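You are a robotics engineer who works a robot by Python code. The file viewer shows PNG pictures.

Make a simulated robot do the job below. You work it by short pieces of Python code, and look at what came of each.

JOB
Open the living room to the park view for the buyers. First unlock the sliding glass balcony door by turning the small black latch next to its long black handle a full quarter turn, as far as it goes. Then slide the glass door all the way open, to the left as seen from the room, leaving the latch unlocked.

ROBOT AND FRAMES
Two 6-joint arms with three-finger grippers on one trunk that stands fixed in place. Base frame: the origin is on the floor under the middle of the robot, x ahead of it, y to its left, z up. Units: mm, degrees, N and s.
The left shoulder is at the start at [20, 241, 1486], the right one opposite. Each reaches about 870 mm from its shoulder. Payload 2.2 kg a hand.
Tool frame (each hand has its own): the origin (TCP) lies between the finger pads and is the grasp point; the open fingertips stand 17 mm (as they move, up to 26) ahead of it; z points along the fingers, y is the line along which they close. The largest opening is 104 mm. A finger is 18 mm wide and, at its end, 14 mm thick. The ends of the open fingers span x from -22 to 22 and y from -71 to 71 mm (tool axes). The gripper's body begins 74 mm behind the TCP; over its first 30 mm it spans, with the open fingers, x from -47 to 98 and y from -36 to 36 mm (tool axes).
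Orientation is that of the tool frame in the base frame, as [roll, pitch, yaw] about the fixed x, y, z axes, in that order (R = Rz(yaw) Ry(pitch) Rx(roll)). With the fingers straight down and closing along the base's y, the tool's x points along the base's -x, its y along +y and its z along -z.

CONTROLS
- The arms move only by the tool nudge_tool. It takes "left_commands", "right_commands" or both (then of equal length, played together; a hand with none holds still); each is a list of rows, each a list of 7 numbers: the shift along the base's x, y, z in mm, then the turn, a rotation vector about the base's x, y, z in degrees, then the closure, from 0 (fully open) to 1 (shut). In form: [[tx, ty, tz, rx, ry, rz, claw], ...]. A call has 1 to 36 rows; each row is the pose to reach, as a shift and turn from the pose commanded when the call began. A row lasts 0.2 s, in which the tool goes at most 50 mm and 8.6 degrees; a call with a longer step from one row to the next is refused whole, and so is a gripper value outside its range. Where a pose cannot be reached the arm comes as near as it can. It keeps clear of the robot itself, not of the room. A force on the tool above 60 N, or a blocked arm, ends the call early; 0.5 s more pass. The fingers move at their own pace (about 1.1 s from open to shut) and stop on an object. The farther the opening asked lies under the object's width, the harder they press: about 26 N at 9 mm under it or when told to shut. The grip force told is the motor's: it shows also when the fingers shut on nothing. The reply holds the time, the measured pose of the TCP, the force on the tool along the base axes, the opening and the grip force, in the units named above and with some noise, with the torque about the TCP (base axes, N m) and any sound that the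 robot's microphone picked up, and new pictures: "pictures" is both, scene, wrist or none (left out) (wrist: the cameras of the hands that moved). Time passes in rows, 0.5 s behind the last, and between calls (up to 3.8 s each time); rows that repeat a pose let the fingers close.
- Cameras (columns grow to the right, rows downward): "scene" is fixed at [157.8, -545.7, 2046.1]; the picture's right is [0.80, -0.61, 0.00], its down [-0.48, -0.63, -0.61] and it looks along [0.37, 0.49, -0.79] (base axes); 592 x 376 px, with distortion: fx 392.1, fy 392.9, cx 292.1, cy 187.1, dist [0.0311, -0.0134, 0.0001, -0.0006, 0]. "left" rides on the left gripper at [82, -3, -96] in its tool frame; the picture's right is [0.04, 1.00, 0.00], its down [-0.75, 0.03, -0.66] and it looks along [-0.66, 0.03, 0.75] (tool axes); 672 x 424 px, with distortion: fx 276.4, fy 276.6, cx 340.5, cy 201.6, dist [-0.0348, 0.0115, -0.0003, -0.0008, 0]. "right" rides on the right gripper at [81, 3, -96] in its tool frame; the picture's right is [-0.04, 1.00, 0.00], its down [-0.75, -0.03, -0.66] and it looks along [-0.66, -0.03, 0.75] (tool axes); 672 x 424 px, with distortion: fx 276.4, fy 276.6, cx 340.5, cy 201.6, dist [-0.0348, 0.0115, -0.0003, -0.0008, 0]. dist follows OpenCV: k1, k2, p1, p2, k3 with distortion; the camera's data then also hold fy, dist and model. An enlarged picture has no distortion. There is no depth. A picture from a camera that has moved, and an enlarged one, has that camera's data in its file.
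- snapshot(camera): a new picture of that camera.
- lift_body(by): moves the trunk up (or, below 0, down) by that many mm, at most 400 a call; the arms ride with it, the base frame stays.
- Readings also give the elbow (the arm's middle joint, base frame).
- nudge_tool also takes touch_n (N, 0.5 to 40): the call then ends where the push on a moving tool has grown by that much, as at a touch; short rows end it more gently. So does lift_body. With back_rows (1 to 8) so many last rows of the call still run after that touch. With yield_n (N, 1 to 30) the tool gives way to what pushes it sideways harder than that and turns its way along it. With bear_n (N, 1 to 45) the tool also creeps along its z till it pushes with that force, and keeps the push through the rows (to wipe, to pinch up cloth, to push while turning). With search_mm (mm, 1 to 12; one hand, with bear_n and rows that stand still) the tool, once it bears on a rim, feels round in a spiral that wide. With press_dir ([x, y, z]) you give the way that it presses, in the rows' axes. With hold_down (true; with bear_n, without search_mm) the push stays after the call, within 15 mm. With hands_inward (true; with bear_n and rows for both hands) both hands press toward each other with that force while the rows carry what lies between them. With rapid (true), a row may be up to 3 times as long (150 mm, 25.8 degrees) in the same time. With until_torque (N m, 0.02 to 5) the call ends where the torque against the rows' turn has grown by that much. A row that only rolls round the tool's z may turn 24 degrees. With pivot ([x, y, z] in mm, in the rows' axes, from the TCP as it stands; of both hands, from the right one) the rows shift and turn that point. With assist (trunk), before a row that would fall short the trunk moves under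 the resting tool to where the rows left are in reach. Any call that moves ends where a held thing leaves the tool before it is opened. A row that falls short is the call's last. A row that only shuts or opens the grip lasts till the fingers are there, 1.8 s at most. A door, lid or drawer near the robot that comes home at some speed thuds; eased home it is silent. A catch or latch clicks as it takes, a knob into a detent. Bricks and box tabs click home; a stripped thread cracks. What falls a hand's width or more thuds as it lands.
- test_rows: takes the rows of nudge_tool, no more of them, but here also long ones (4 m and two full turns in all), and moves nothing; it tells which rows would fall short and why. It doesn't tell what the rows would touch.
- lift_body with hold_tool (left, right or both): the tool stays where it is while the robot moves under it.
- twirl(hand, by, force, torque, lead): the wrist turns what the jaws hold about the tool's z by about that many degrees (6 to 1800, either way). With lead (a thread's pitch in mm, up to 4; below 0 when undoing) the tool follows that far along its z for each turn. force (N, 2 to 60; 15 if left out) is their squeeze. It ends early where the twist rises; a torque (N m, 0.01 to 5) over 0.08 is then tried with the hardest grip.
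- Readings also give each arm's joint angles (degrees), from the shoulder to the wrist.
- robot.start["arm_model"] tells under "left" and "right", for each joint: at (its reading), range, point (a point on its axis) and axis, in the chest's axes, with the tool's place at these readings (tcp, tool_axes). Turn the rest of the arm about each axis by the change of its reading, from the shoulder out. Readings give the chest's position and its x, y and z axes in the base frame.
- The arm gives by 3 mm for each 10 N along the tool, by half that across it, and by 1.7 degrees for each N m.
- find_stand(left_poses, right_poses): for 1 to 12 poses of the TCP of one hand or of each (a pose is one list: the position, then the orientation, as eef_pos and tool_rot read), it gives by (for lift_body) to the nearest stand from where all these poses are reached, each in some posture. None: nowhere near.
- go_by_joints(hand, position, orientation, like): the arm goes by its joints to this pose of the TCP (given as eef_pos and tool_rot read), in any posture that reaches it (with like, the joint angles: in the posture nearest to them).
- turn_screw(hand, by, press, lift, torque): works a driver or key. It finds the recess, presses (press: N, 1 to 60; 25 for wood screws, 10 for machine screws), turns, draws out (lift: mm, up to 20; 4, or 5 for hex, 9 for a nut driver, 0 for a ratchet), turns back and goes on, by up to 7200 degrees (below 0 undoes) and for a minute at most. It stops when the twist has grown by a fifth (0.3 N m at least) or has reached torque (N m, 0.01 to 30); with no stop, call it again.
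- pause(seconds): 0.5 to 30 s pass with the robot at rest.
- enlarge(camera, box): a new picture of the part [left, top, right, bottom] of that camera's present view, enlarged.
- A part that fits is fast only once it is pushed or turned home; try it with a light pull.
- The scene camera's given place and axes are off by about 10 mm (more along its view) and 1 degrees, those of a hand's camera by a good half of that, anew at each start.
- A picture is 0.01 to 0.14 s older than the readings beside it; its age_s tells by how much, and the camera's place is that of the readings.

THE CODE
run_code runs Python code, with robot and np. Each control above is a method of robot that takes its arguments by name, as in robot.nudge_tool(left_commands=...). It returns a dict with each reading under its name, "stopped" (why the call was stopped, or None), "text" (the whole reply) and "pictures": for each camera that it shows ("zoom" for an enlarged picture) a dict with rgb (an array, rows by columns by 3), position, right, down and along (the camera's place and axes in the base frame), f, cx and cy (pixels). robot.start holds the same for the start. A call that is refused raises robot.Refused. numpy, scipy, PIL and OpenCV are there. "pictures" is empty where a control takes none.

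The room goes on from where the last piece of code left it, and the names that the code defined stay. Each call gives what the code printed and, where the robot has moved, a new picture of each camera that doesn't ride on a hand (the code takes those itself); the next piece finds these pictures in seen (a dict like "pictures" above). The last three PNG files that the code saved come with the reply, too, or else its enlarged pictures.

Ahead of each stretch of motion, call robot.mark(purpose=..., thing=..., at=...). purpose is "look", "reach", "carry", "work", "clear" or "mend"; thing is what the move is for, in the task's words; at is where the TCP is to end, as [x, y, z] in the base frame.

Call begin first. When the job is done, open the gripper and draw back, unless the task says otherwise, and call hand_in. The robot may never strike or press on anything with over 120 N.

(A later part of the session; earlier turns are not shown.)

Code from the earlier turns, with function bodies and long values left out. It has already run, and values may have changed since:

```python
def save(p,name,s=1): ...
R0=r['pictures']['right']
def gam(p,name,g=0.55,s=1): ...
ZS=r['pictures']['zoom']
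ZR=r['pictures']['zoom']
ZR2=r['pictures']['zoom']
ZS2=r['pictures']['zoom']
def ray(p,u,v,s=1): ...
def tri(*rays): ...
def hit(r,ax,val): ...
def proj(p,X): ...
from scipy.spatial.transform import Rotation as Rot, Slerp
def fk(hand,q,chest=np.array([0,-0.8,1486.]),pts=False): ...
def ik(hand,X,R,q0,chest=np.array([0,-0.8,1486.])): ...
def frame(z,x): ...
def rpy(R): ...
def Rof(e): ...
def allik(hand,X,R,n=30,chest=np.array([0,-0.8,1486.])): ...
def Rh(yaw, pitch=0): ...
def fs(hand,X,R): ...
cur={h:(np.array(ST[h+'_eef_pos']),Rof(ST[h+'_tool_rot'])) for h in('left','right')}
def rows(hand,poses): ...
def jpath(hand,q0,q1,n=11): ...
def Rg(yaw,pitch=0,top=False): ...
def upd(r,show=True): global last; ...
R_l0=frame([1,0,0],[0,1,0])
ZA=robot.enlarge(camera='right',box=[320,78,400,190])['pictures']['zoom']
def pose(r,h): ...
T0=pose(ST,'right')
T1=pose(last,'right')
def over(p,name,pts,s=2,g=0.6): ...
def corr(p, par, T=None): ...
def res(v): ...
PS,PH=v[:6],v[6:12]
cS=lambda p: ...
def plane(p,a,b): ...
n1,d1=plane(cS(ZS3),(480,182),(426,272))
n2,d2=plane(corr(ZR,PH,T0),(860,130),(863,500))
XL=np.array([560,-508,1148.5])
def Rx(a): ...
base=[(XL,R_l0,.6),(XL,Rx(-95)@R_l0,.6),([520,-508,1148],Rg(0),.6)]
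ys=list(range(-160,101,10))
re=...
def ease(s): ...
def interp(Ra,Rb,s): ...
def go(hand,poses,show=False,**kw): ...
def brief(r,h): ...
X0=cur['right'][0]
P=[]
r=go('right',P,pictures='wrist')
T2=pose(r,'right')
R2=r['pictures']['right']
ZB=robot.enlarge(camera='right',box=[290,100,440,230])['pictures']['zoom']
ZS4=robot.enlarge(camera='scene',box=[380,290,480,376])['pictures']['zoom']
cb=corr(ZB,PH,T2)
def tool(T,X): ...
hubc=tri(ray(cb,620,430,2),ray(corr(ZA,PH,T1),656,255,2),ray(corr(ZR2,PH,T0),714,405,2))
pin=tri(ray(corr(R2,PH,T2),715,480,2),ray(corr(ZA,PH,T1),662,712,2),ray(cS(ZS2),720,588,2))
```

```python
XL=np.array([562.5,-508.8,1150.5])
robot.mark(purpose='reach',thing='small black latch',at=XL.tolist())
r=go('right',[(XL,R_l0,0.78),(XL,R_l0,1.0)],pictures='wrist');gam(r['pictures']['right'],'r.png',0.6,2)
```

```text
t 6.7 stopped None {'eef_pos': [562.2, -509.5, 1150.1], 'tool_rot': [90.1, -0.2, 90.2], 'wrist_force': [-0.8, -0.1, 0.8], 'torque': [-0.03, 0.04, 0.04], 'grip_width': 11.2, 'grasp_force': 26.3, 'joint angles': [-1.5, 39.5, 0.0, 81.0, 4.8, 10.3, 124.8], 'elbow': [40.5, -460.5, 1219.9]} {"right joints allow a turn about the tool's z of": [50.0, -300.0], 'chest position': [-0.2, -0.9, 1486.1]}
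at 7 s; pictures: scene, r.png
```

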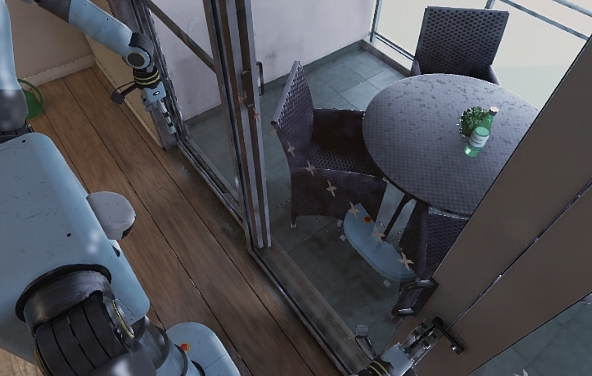

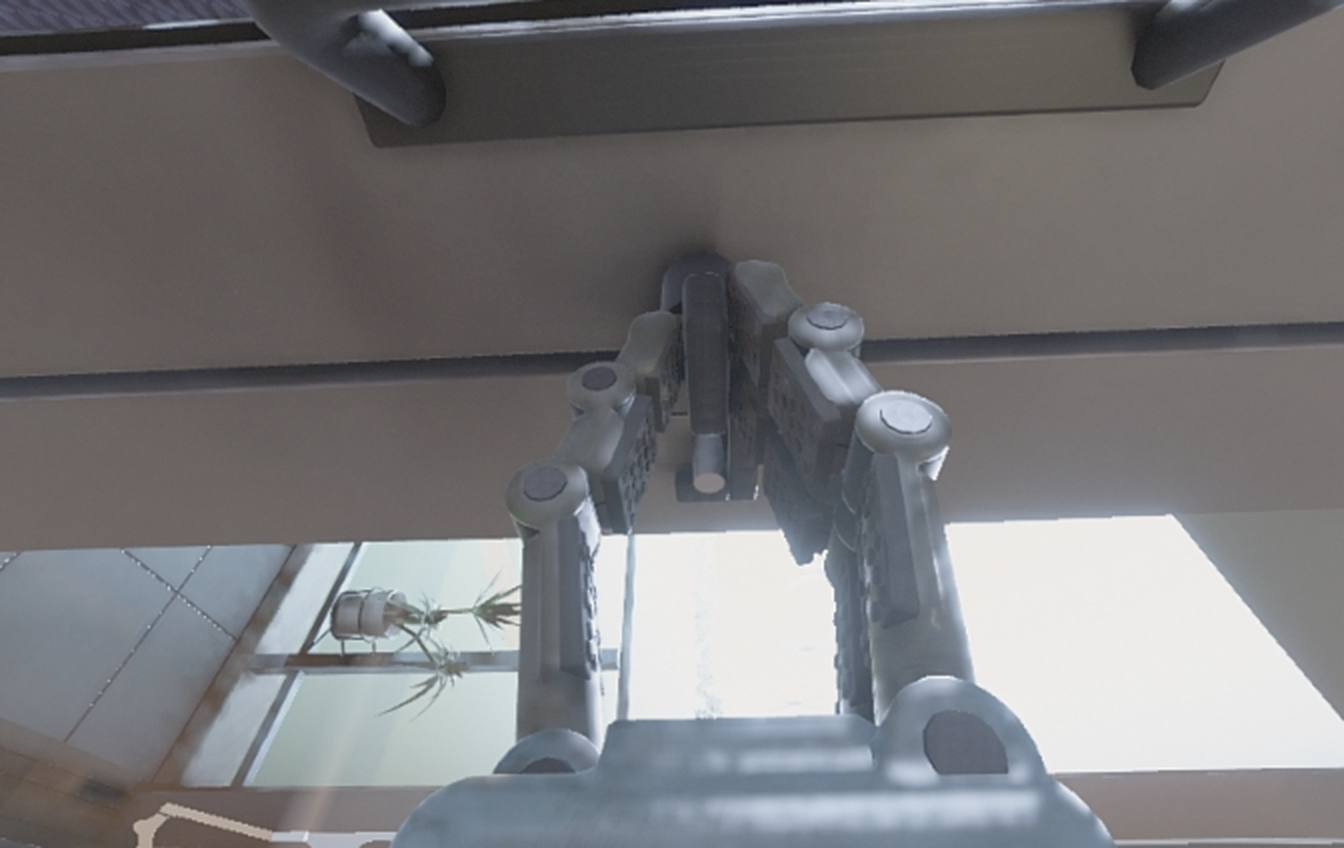

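```python
robot.mark(purpose='work',thing='small black latch',at=XL.tolist())
angs=[3,8,15,23,31,39,47,55,63,70,76,81,85,88,90]
r=go('right',[(XL,Rx(-a)@R_l0,1.0) for a in angs],until_torque=0.9,pictures='wrist');gam(r['pictures']['right'],'r.png',0.6,2)
T3=pose(r,'right');R3=r['pictures']['right']
print(Rot.from_matrix(T3[1]@R_l0.T).as_rotvec(degrees=True))
ZS4=robot.enlarge(camera='scene',box=[380,290,480,376])['pictures']['zoom'];gam(ZS4,'zs4.png',0.5,2)
ZB=robot.enlarge(camera='right',box=[290,110,440,270])['pictures']['zoom'];gam(ZB,'zb.png',0.5,2)
```

```text
t 10.2 stopped None {'eef_pos': [561.1, -508.0, 1151.6], 'tool_rot': [98.8, 90.0, 98.8], 'wrist_force': [-1.0, -0.4, 1.7], 'torque': [0.1, 0.21, -0.01], 'grip_width': 11.2, 'grasp_force': 25.8, 'joint angles': [-1.5, 39.4, 0.0, 81.3, 5.5, 10.0, 34.0], 'elbow': [44.7, -457.6, 1216.9]} {"right joints allow a turn about the tool's z of": [140.0, -210.0], 'chest position': [-0.6, -0.7, 1486.1], 'heard': 'click'}
[-90.   0.  -0.]
at 10 s; pictures: scene, r.png, zs4.png, zb.png
```

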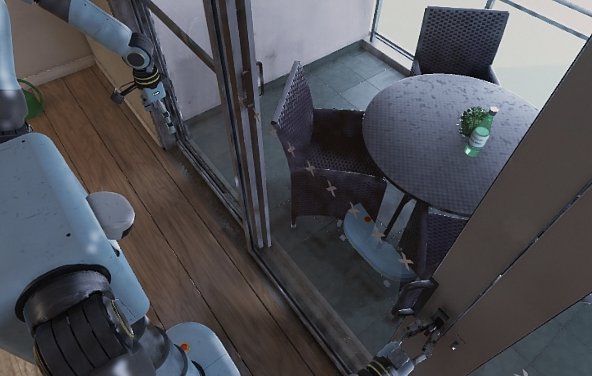

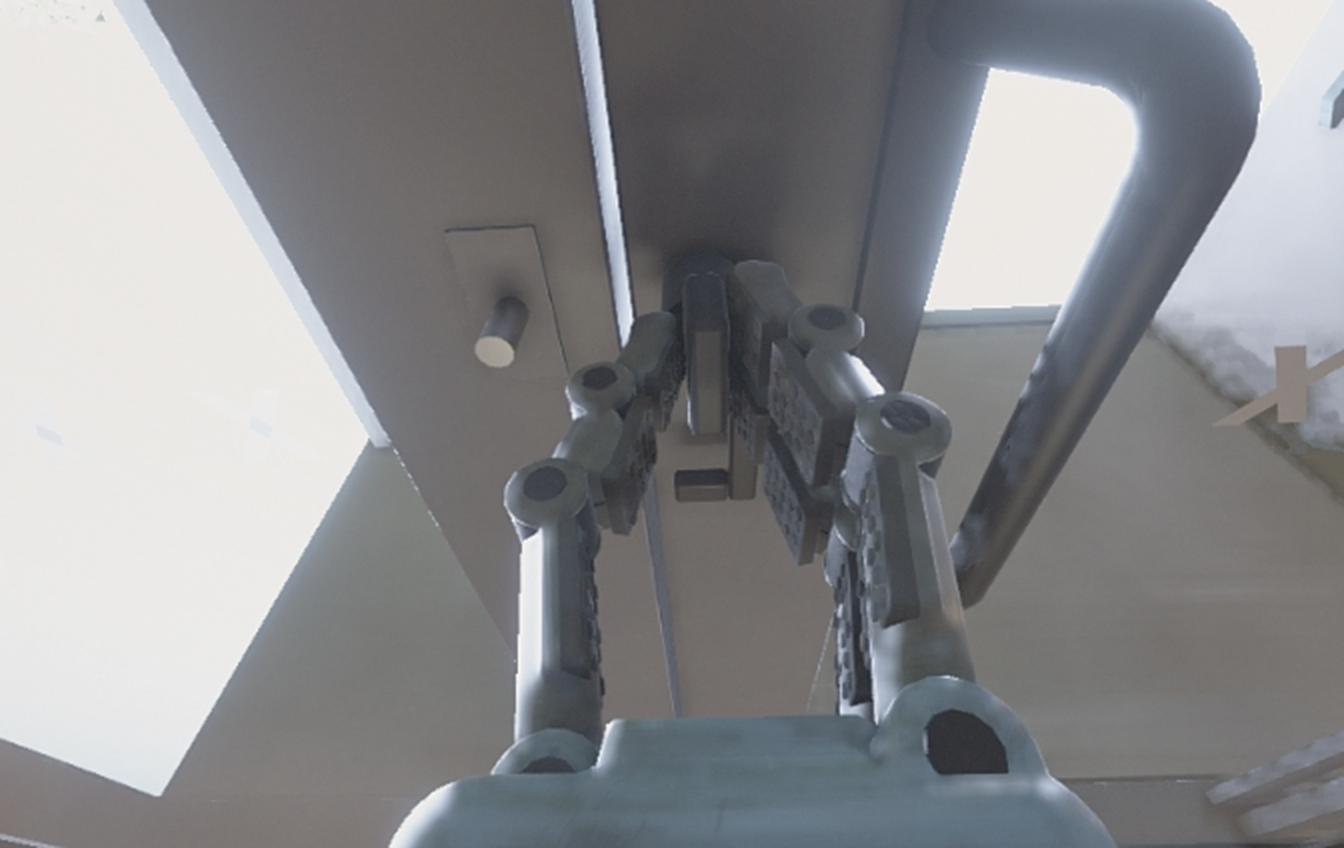

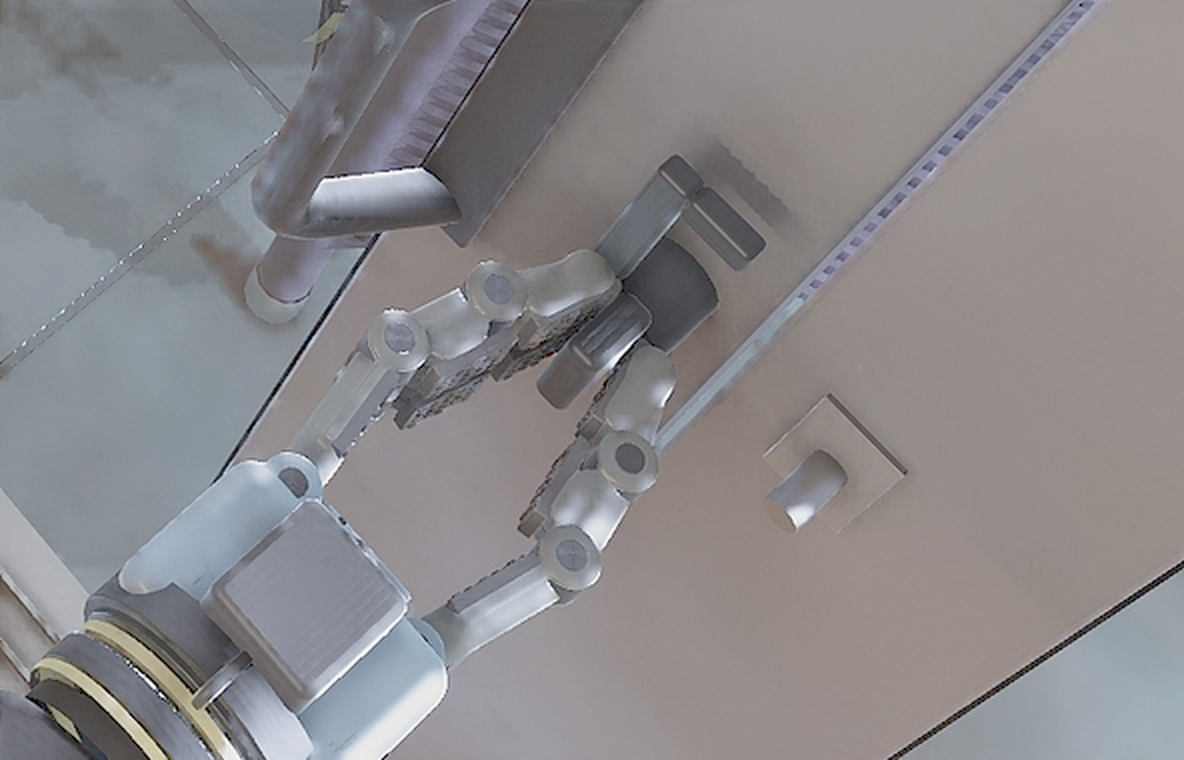

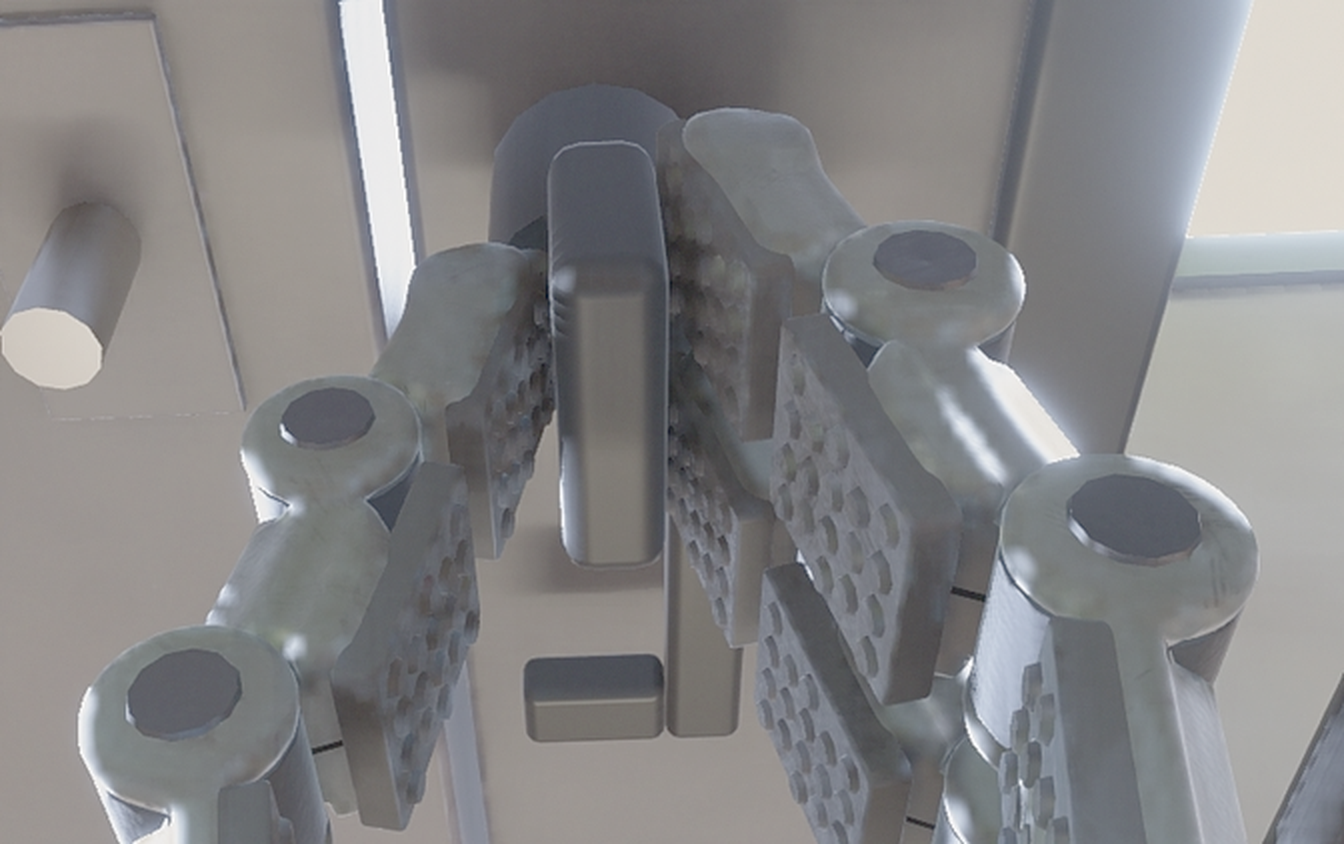

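```python
robot.mark(purpose='work',thing='small black latch',at=XL.tolist())
r=go('right',[(XL,Rx(-a)@R_l0,1.0) for a in [91,92,93,94,95]],until_torque=0.15,pictures='wrist')
T4=pose(r,'right');print(Rot.from_matrix(T4[1]@R_l0.T).as_rotvec(degrees=True))
ZS5=robot.enlarge(camera='scene',box=[380,290,480,376])['pictures']['zoom'];gam(ZS5,'zs5.png',0.5,2)
```

```text
t 10.9 stopped stopped in row 2 (right hand): the torque grew by the amount asked; the commanded pose is now the measured one {'eef_pos': [561.1, -508.0, 1151.6], 'tool_rot': [-63.1, 89.9, -63.0], 'wrist_force': [-1.3, -0.2, 2.1], 'torque': [0.05, -0.05, 0.0], 'grip_width': 11.2, 'grasp_force': 25.7, 'joint angles': [-1.5, 39.4, 0.0, 81.2, 5.5, 10.1, 33.9], 'elbow': [44.7, -457.6, 1216.9]} {"right joints allow a turn about the tool's z of": [140.0, -210.0], 'chest position': [-0.7, -0.7, 1486.1], 'stopped in row 2 (right hand)': 'the torque grew by the amount asked; the commanded pose is now the measured one'}
[-90.1  -0.1   0. ]
at 11 s; pictures: scene, zs5.png
```

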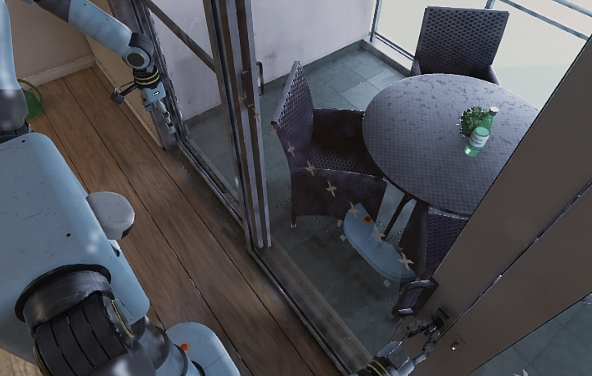

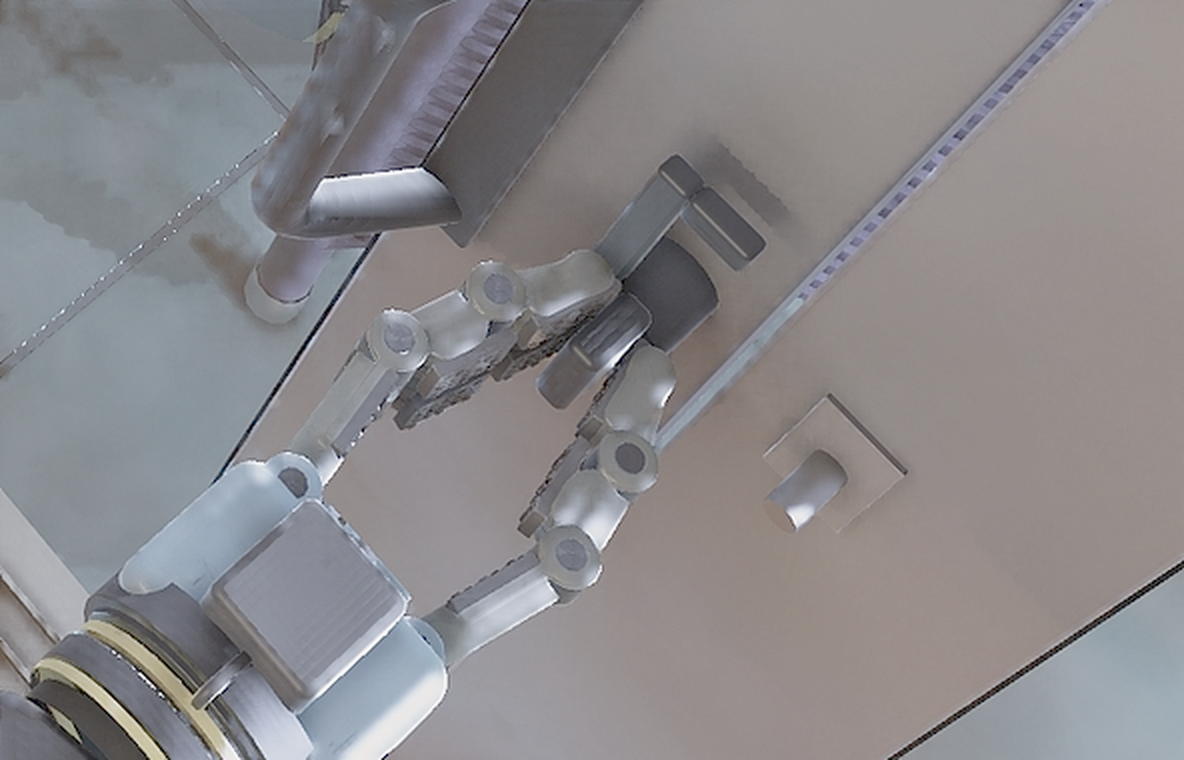

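```python
c3=corr(R3,PH,T3)
n3,d3=plane(c3,(1178,170),(995,510))
for z in (1100,1160,1230):
    N=np.array([n1,n2,n3]);D=np.array([d1,d2,d3])
    xy=np.linalg.lstsq(N[:,:2],D-N[:,2]*z,rcond=None)[0];print(z,xy,N[:,:2]@xy+N[:,2]*z-D)
print('inner corner of lower bend',hit(ray(c3,1200,120,2),0,568),hit(ray(c3,1138,130,2),0,572))
print('bar edges',hit(ray(c3,1075,280,2),0,571),hit(ray(c3,1150,325,2),0,565))
# stile left edge, door right edge
na,da=plane(c3,(988,70),(903,385));nb,db=plane(corr(ZR,PH,T0),(822,0),(797,843));nc,dc=plane(cS(ZS),(90,759),(585,0))
print('stile glass-side edge',np.linalg.solve(np.array([nb[:2],nc[:2]]),[db-nb[2]*1150,dc-nc[2]*1150]),np.linalg.solve(np.array([nb[:2],na[:2]]),[db-nb[2]*1150,da-na[2]*1150]))
print('X mark on glass',tri(ray(c3,1291,385,2),ray(corr(ZR,PH,T0),1106,566,2)))
print('floor line',[hit(ray(corr(R0,PH,T0),u,v,1.5),2,10) for u,v in [(440,55),(472,53),(505,53),(825,38),(110,75)]])
zx=tri(ray(c3,1291,385,2),ray(corr(ZR,PH,T0),1106,566,2))[0][2]
ZX=robot.enlarge(camera='scene',box=[240,100,440,280])['pictures']['zoom'];gam(ZX,'zx.png',0.6,2)
BAR=np.array([568,-423.5])
def atbar(y,z,yaw,d=8,x=568): return np.array([x-d*np.cos(np.radians(yaw)),y-d*np.sin(np.radians(yaw)),z])
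ys=list(range(-60,61,5))
for yaw in [45,50,55,60,65,70]:
  for z in [1125,1160,1195]:
    P=[([520,-508,1150],Rg(0),.6),(atbar(-423,z,28,50),Rg(28),.6),(atbar(-423,z,28),Rg(28),.6),(atbar(-250,z,40),Rg(40),0)]+[(atbar(y,z,yaw,6),Rg(yaw),0) for y in ys]
    t=robot.test_rows(right_commands=rows('right',P))['text']
    m=re.search(r'row (\d+)',t);k=int(m.group(1)) if m else None
    print(yaw,z,'first short bar y',(ys[k-5] if k>4 else -k*1000) if k else None,t[t.find('('):][:90])
```

```text
1100 [ 564.5 -423.3] [0.6 0.4 0.3]
1160 [ 565.5 -423.5] [0.5 0.3 0.2]
1230 [ 566.5 -423.8] [0.5 0.3 0.2]
inner corner of lower bend [ 568.  -420.6 1096. ] [ 572.  -427.7 1098.4]
bar edges [ 571.  -427.5 1128.3] [ 565.  -410.8 1136.7]
stile glass-side edge [ 615.3 -438.6] [ 612.9 -438.4]
X mark on glass (array([ 607.5, -348. , 1197.2]), [30.6, 30.6])
floor line [array([ 603.5, -627.7,   10. ]), array([ 603. , -534.6,   10. ]), array([ 607.7, -439.5,   10. ]), array([605.9, 478.5,  10. ]), array([  600.1, -1623.5,    10. ])]
45 1125 first short bar y -15 (row 14: the arm would meet the robot's body; short by 7.0 mm and 0.0 degrees; no clear po
45 1160 first short bar y -20 (row 13: the arm would meet the robot's body; short by 8.0 mm and 0.0 degrees; no clear po
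45 1195 first short bar y -25 (row 12: the arm would meet the robot's body; short by 7.0 mm and 0.0 degrees; no clear po
50 1125 first short bar y 0 (row 17: the arm would meet the robot's body; short by 7.0 mm and 0.0 degrees; no clear po
50 1160 first short bar y -5 (row 16: the arm would meet the robot's body; short by 8.0 mm and 0.0 degrees; no clear po
50 1195 first short bar y -10 (row 15: the arm would meet the robot's body; short by 8.0 mm and 0.0 degrees; no clear po
55 1125 first short bar y 10 (row 19: the arm would meet the robot's body; short by 4.0 mm and 0.0 degrees; no clear po
55 1160 first short bar y 5 (row 18: the arm would meet the robot's body; short by 5.0 mm and 0.0 degrees; no clear po
55 1195 first short bar y 0 (row 17: the arm would meet the robot's body; short by 4.0 mm and 0.0 degrees; no clear po
60 1125 first short bar y 25 (row 22: the arm would meet the robot's body; short by 7.0 mm and 0.0 degrees; no clear po
60 1160 first short bar y 20 (row 21: the arm would meet the robot's body; short by 7.0 mm and 0.0 degrees; no clear po
60 1195 first short bar y 15 (row 20: the arm would meet the robot's body; short by 7.0 mm and 0.0 degrees; the last po
65 1125 first short bar y 40 (row 25: the arm would meet the robot's body; short by 4.0 mm and 0.0 degrees; the last po
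65 1160 first short bar y 35 (row 24: the arm would meet the robot's body; short by 8.0 mm and 0.0 degrees; the last po
65 1195 first short bar y 30 (row 23: the arm would meet the robot's body; short by 8.0 mm and 0.0 degrees; the last po
70 1125 first short bar y None h
70 1160 first short bar y 55 (row 28: the arm would meet the robot's body; short by 7.0 mm and 0.0 degrees; the last po
70 1195 first short bar y 45 (row 26: the arm would meet the robot's body; short by 4.0 mm and 0.0 degrees; the last po
at 11 s; pictures: scene, zx.png
```

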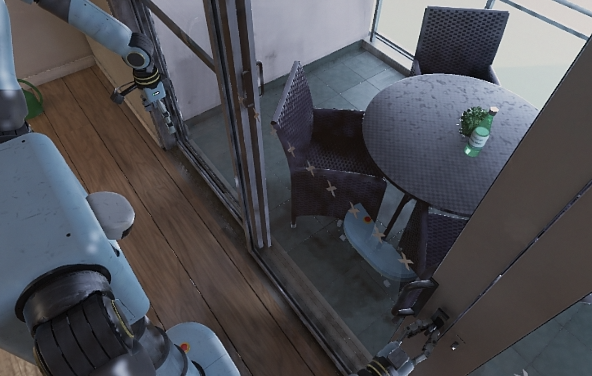

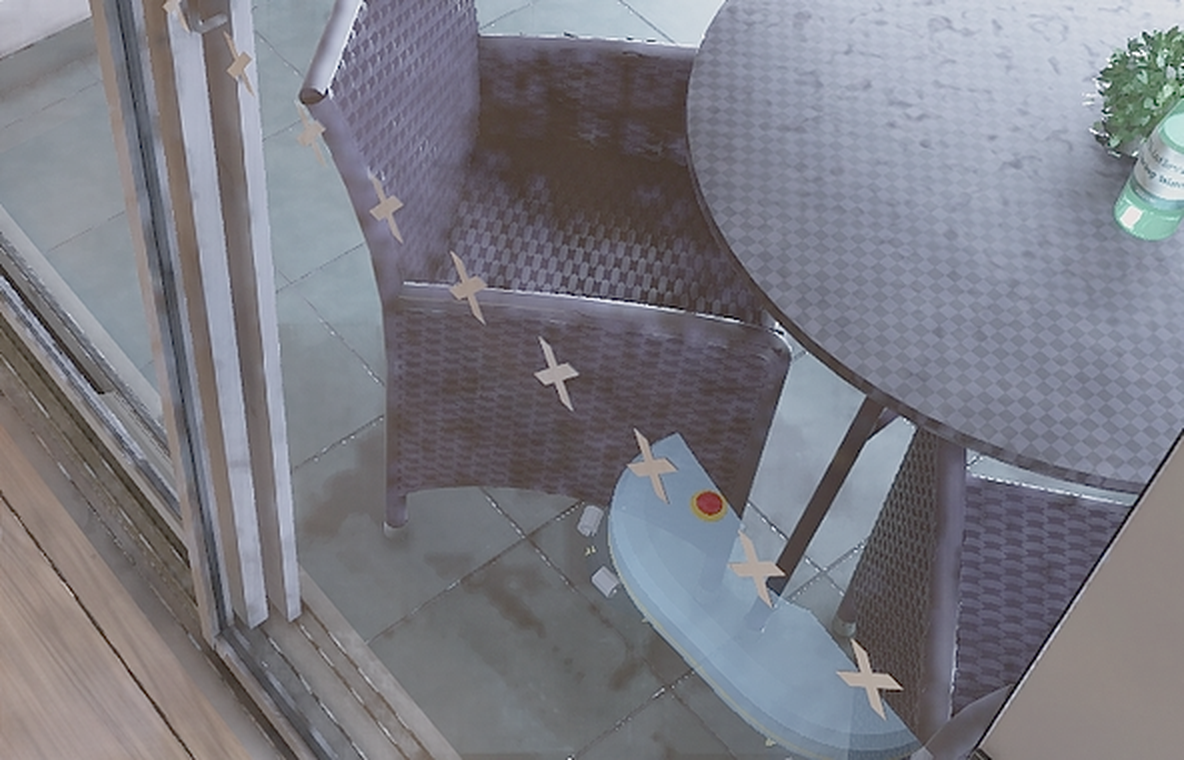

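```python
m1=tri(ray(cS(ZX),868,680,2),ray(corr(ZR,PH,T0),1106,566,2));print('mark1',m1)
print([hit(ray(cS(ZX),a,b,2),2,m1[0][2]) for a,b in [(868,680),(756,570),(651,467),(556,373),(468,288),(386,209),(311,135),(239,66)]])
from scipy.interpolate import PchipInterpolator as PC
BX,BY,BZ=565.5,-422.5,1130
Xs=cur['right'][0]
XG=atbar(BY,BZ,28,8,BX)
robot.mark(purpose='clear',thing='small black latch',at=[520,-505,1148])
go('right',[(Xs,Rg(0),0.72)])
K=np.array([Xs,[540,-508,1151],[517,-497,1146],[510,-470,1137],atbar(BY,BZ+1,28,52,BX),atbar(BY,BZ,28,30,BX),atbar(BY,BZ,28,14,BX),XG])
yaws=[0,0,6,14,22,28,28,28];cl=[.72,.68,.6,.56,.56,.56,.56,.56]
P=[(K[i],Rg(yaws[i]),cl[i]) for i in range(1,8)]
t=robot.test_rows(right_commands=rows('right',P))['text'];print(t)
if t.startswith('every'):
    robot.mark(purpose='reach',thing='long black handle of the sliding glass door',at=XG.tolist())
    r=go('right',P,pictures='wrist');T5=pose(r,'right');R5=r['pictures']['right'];gam(R5,'r.png',0.6,2)
    ZS6=robot.enlarge(camera='scene',box=[350,270,480,376])['pictures']['zoom'];gam(ZS6,'zs6.png',0.5,2)
```

```text
mark1 (array([ 623. , -369.4, 1213.5]), [0.8, 0.8])
[array([ 623. , -370.2, 1213.5]), array([ 622.9, -282. , 1213.5]), array([ 622.7, -191.6, 1213.5]), array([ 623. , -101.9, 1213.5]), array([ 622.1,  -12.9, 1213.5]), array([ 621.1,   76.6, 1213.5]), array([ 621.2,  166.3, 1213.5]), array([ 620. ,  257.2, 1213.5])]
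t 11.7 stopped None {'eef_pos': [561.6, -508.1, 1151.2], 'tool_rot': [-68.3, 89.9, -68.2], 'wrist_force': [0.4, 0.0, -0.4], 'torque': [-0.03, 0.0, 0.0], 'grip_width': 28.7, 'grasp_force': 0.0, 'joint angles': [-1.5, 39.3, 0.0, 81.1, 5.3, 10.2, 34.0], 'elbow': [45.1, -461.1, 1219.8]} {"right joints allow a turn about the tool's z of": [140.0, -210.0], 'chest position': [-0.4, -0.8, 1486.1]}
every row is in reach
t 13.8 stopped None {'eef_pos': [559.7, -426.5, 1130.3], 'tool_rot': [173.0, 89.9, -158.8], 'wrist_force': [0.5, 0.6, -0.1], 'torque': [0.04, 0.0, 0.01], 'grip_width': 46.0, 'grasp_force': 0.2, 'joint angles': [5.3, 36.5, 0.0, 70.1, -40.5, 41.1, 73.7], 'elbow': [76.1, -447.9, 1214.5]} {"right joints allow a turn about the tool's z of": [100.0, -240.0], 'chest position': [-0.3, -0.8, 1486.1]}
at 14 s; pictures: scene, r.png, zs6.png
```

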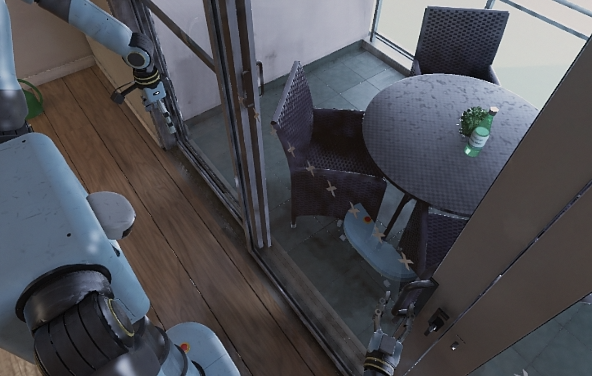

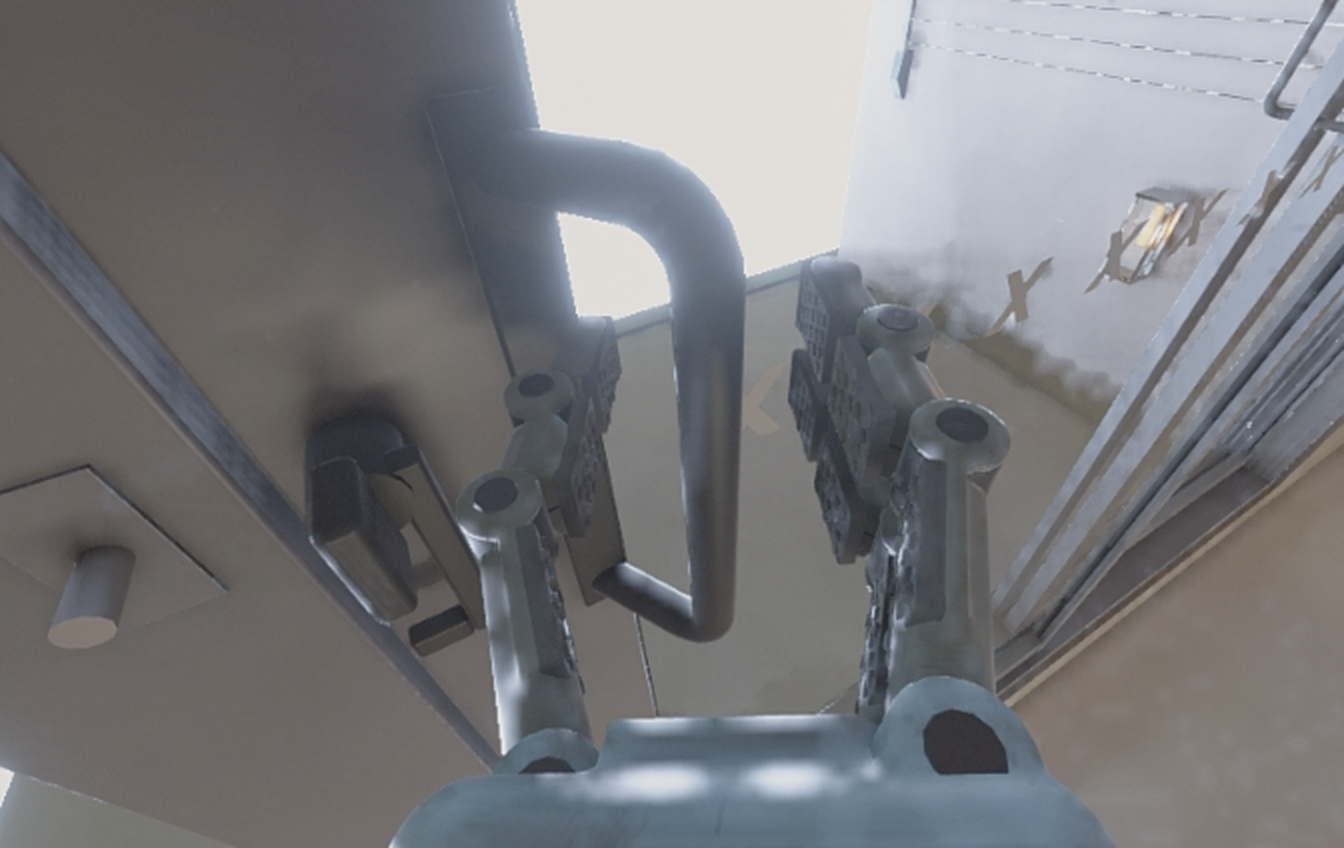

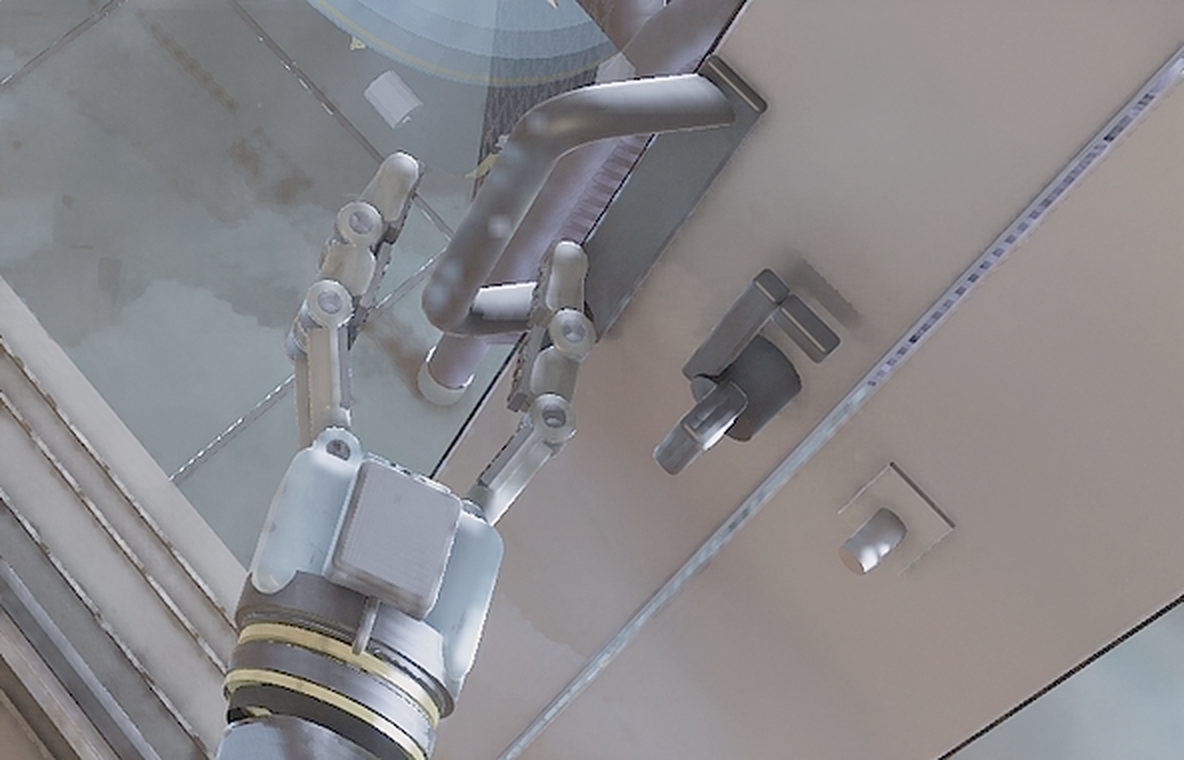

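```python
robot.mark(purpose='reach',thing='long black handle of the sliding glass door',at=XG.tolist())
r=go('right',[(XG,Rg(28),1.0)])
YH=-12
def yawR(y): return 28+(52-28)*(y-BY)/(YH-BY)
def bx(y): return BX-0.002*(y-BY)
def pr(y): return (atbar(y,BZ,yawR(y),8,bx(y)),Rg(yawR(y)),1.0)
if 12<r['right_grip_width']<22:
    robot.mark(purpose='work',thing='sliding glass door',at=pr(YH)[0].tolist())
    ys=BY+np.array([2,6,13,23,35,48,61,73,82])
    r=go('right',[pr(y) for y in ys],pictures='wrist');T6=pose(r,'right');R6=r['pictures']['right'];gam(R6,'r.png',0.6,2)
    ZS7=robot.enlarge(camera='scene',box=[330,240,480,376])['pictures']['zoom'];gam(ZS7,'zs7.png',0.5,2)
```

```text
t 14.5 stopped None {'eef_pos': [559.9, -426.2, 1129.9], 'tool_rot': [164.7, 89.8, -167.3], 'wrist_force': [-1.8, 1.6, -0.6], 'mean force': [-0.51, 0.13, -0.08], 'torque': [0.05, -0.03, -0.02], 'grip_width': 9.6, 'grasp_force': 25.8, 'joint angles': [5.4, 36.5, 0.0, 70.0, -40.7, 41.1, 73.8], 'elbow': [76.1, -447.9, 1214.5]} {"right joints allow a turn about the tool's z of": [100.0, -240.0], 'chest position': [-0.3, -0.7, 1486.1]}
at 15 s; pictures: scene
```

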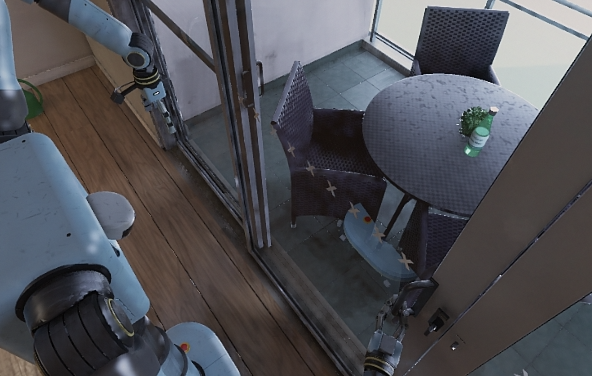

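```python
R6=robot.snapshot(camera='right')['pictures']['right'];gam(R6,'r.png',0.6,2)
ZS7=robot.enlarge(camera='scene',box=[360,275,450,355])['pictures']['zoom'];gam(ZS7,'zs7.png',0.5,2)
```

```text
at 15 s; pictures: r.png, zs7.png
```

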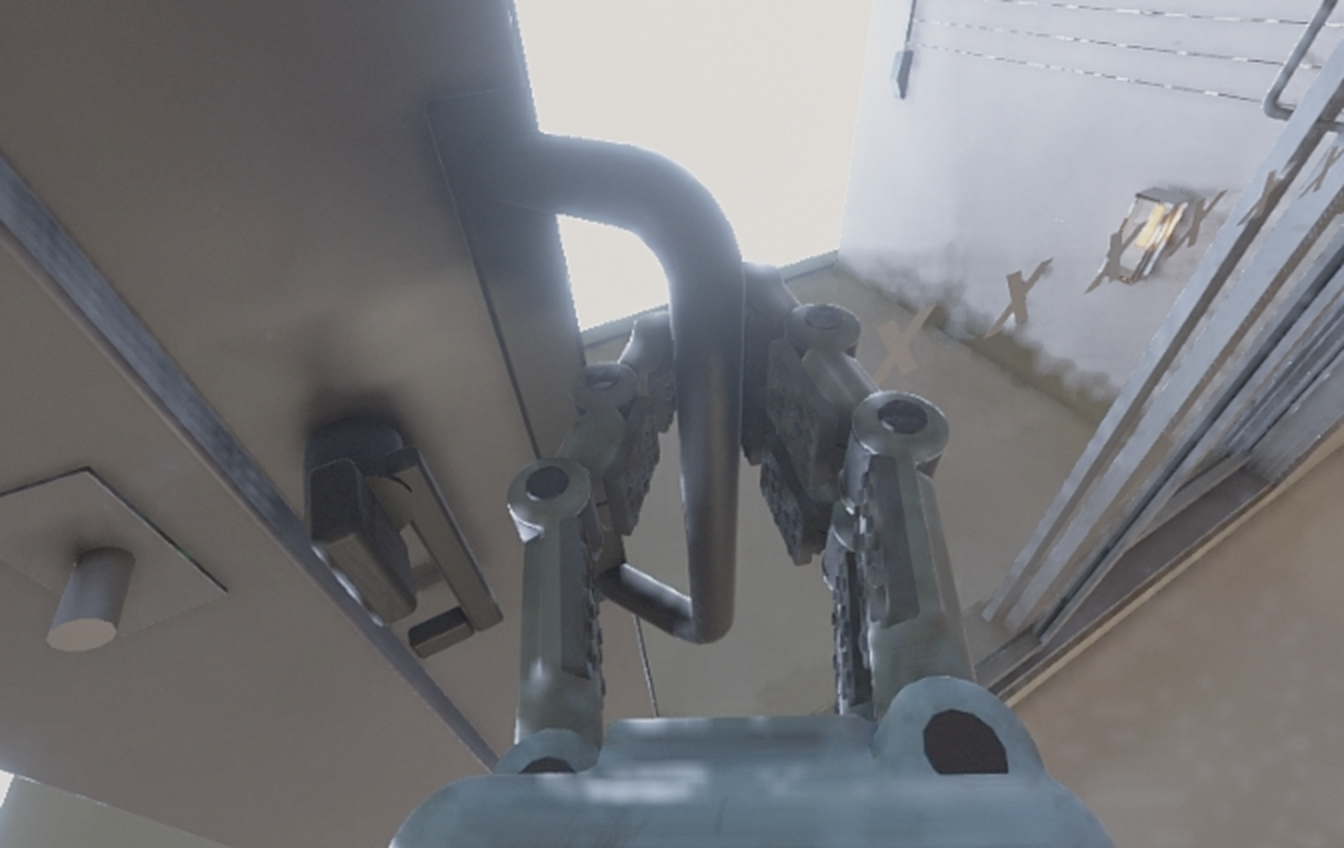

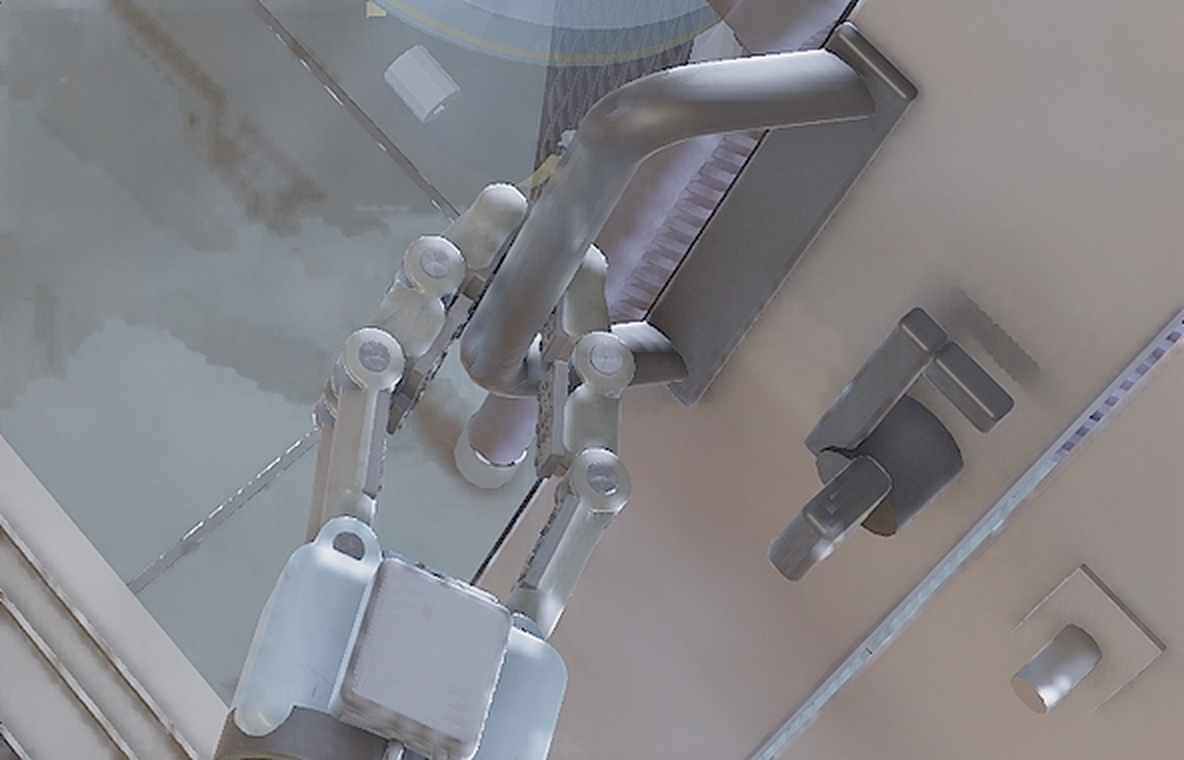

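```python
robot.mark(purpose='work',thing='sliding glass door',at=pr(YH)[0].tolist())
ys=BY+np.array([2,6,13,23,35,48,61,73,82])
r=go('right',[pr(y) for y in ys],pictures='wrist');T6=pose(r,'right');R6=r['pictures']['right'];gam(R6,'r.png',0.6,2)
print(cur['right'][0])
ZS7=robot.enlarge(camera='scene',box=[330,240,480,376])['pictures']['zoom'];gam(ZS7,'zs7.png',0.5,2)
```

```text
t 16.8 stopped None {'eef_pos': [565.8, -348.4, 1130.5], 'tool_rot': [148.6, 89.8, -179.2], 'wrist_force': [11.6, -9.8, 2.7], 'torque': [-0.03, 0.03, -0.07], 'grip_width': 13.1, 'grasp_force': 20.0, 'joint angles': [4.7, 29.9, 0.0, 77.6, -52.6, 38.7, 80.5], 'elbow': [73.4, -412.8, 1191.7]} {"right joints allow a turn about the tool's z of": [90.0, -250.0], 'chest position': [2.2, -1.2, 1485.7]}
[ 558.6 -344.8 1130. ]
at 17 s; pictures: scene, r.png, zs7.png
```

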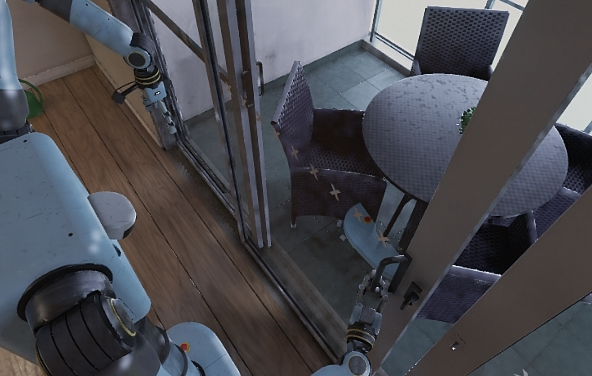

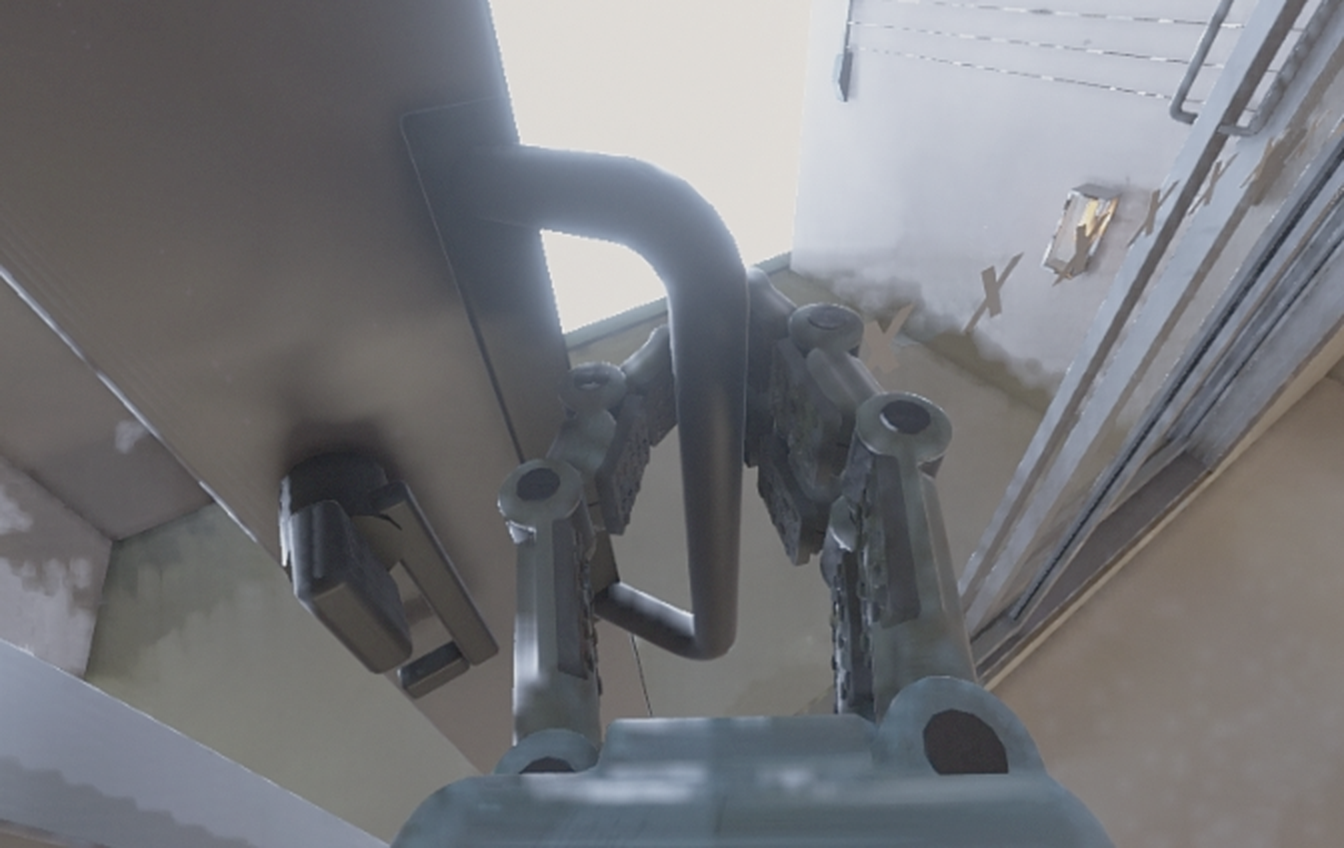

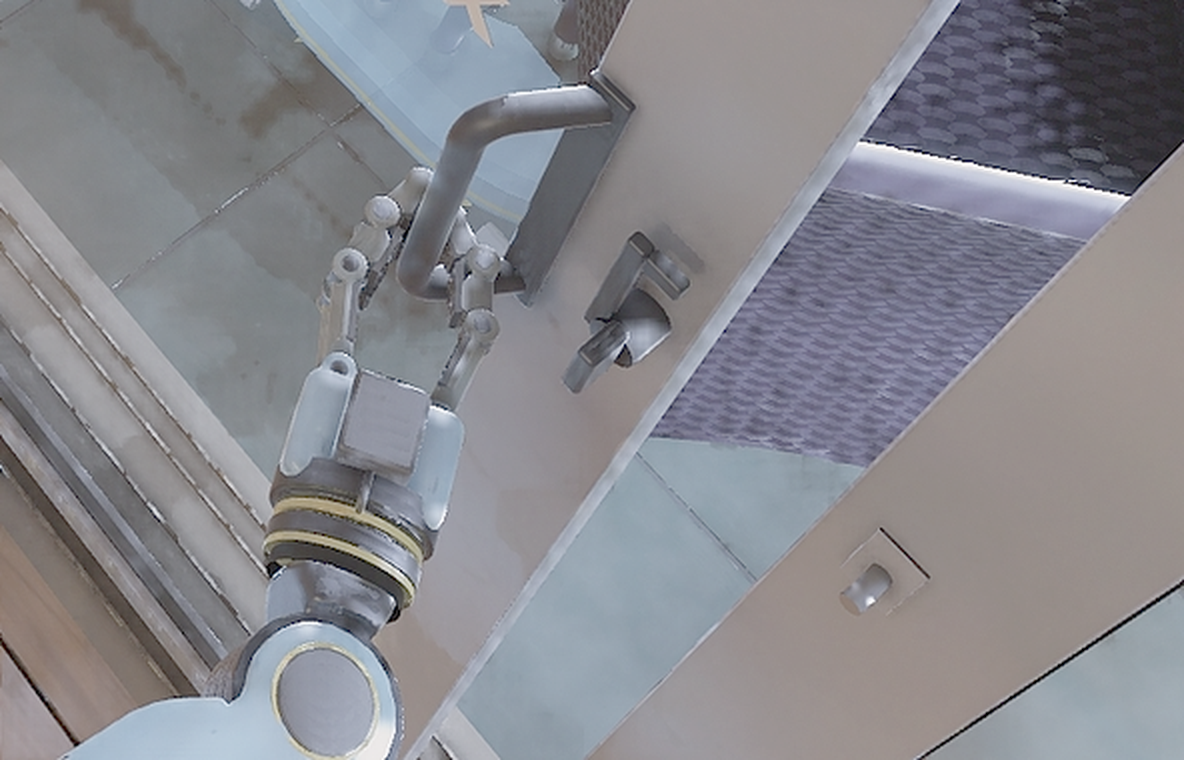

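```python
print('plate corner',hit(ray(cS(ZS7),631,109,2),2,1268.5),'start',hit(ray(cS(ZS),583,155,2),2,1268.5))
Xa=cur['right'][0].copy();ya=yawR(BY+82)
XE=np.array([565.,-14,BZ])
vel=np.array([.2,.45,.7,.9]+[1]*11+[.9,.75,.6,.45,.3,.18,.08]);ss=np.cumsum(vel)/vel.sum()
P=[(np.array([Xa[0]+(XE[0]-Xa[0])*min(1,s*6),Xa[1]+(XE[1]-Xa[1])*s,BZ]),Rg(ya+(53-ya)*s),1.0) for s in ss]
t=robot.test_rows(right_commands=rows('right',P))['text'];print(t,(XE[1]-Xa[1])/vel.sum())
if t.startswith('every'):
    robot.mark(purpose='work',thing='sliding glass door',at=XE.tolist())
    r=go('right',P,pictures='wrist');T7=pose(r,'right');R7=r['pictures']['right'];gam(R7,'r.png',0.6,2)
    ZS8=robot.enlarge(camera='scene',box=[250,140,400,290])['pictures']['zoom'];gam(ZS8,'zs8.png',0.5,2)
    L1=robot.snapshot(camera='left')['pictures']['left'];gam(L1,'l.png',0.6,2);TL1=pose(r,'left')
```

```text
plate corner [ 607.1 -387.4 1268.5] start [ 607.5 -462.3 1268.5]
every row is in reach 20.038339156903383
t 19.1 stopped stopped in row 5 (right hand): the held thing left the tool; the commanded pose is now the measured one {'eef_pos': [570.6, -288.4, 1129.0], 'tool_rot': [84.6, 89.9, 120.7], 'wrist_force': [4.0, -0.3, -0.7], 'torque': [-0.01, 0.04, 0.02], 'grip_width': 6.8, 'grasp_force': 20.0, 'joint angles': [6.6, 23.4, 0.0, 79.1, -62.5, 40.7, 84.7], 'elbow': [87.0, -377.8, 1179.7]} {"right joints allow a turn about the tool's z of": [80.0, -250.0], 'chest position': [1.2, 0.4, 1485.7], 'stopped in row 5 (right hand)': 'the held thing left the tool; the commanded pose is now the measured one'}
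at 20 s; pictures: scene, r.png, zs8.png, l.png
```

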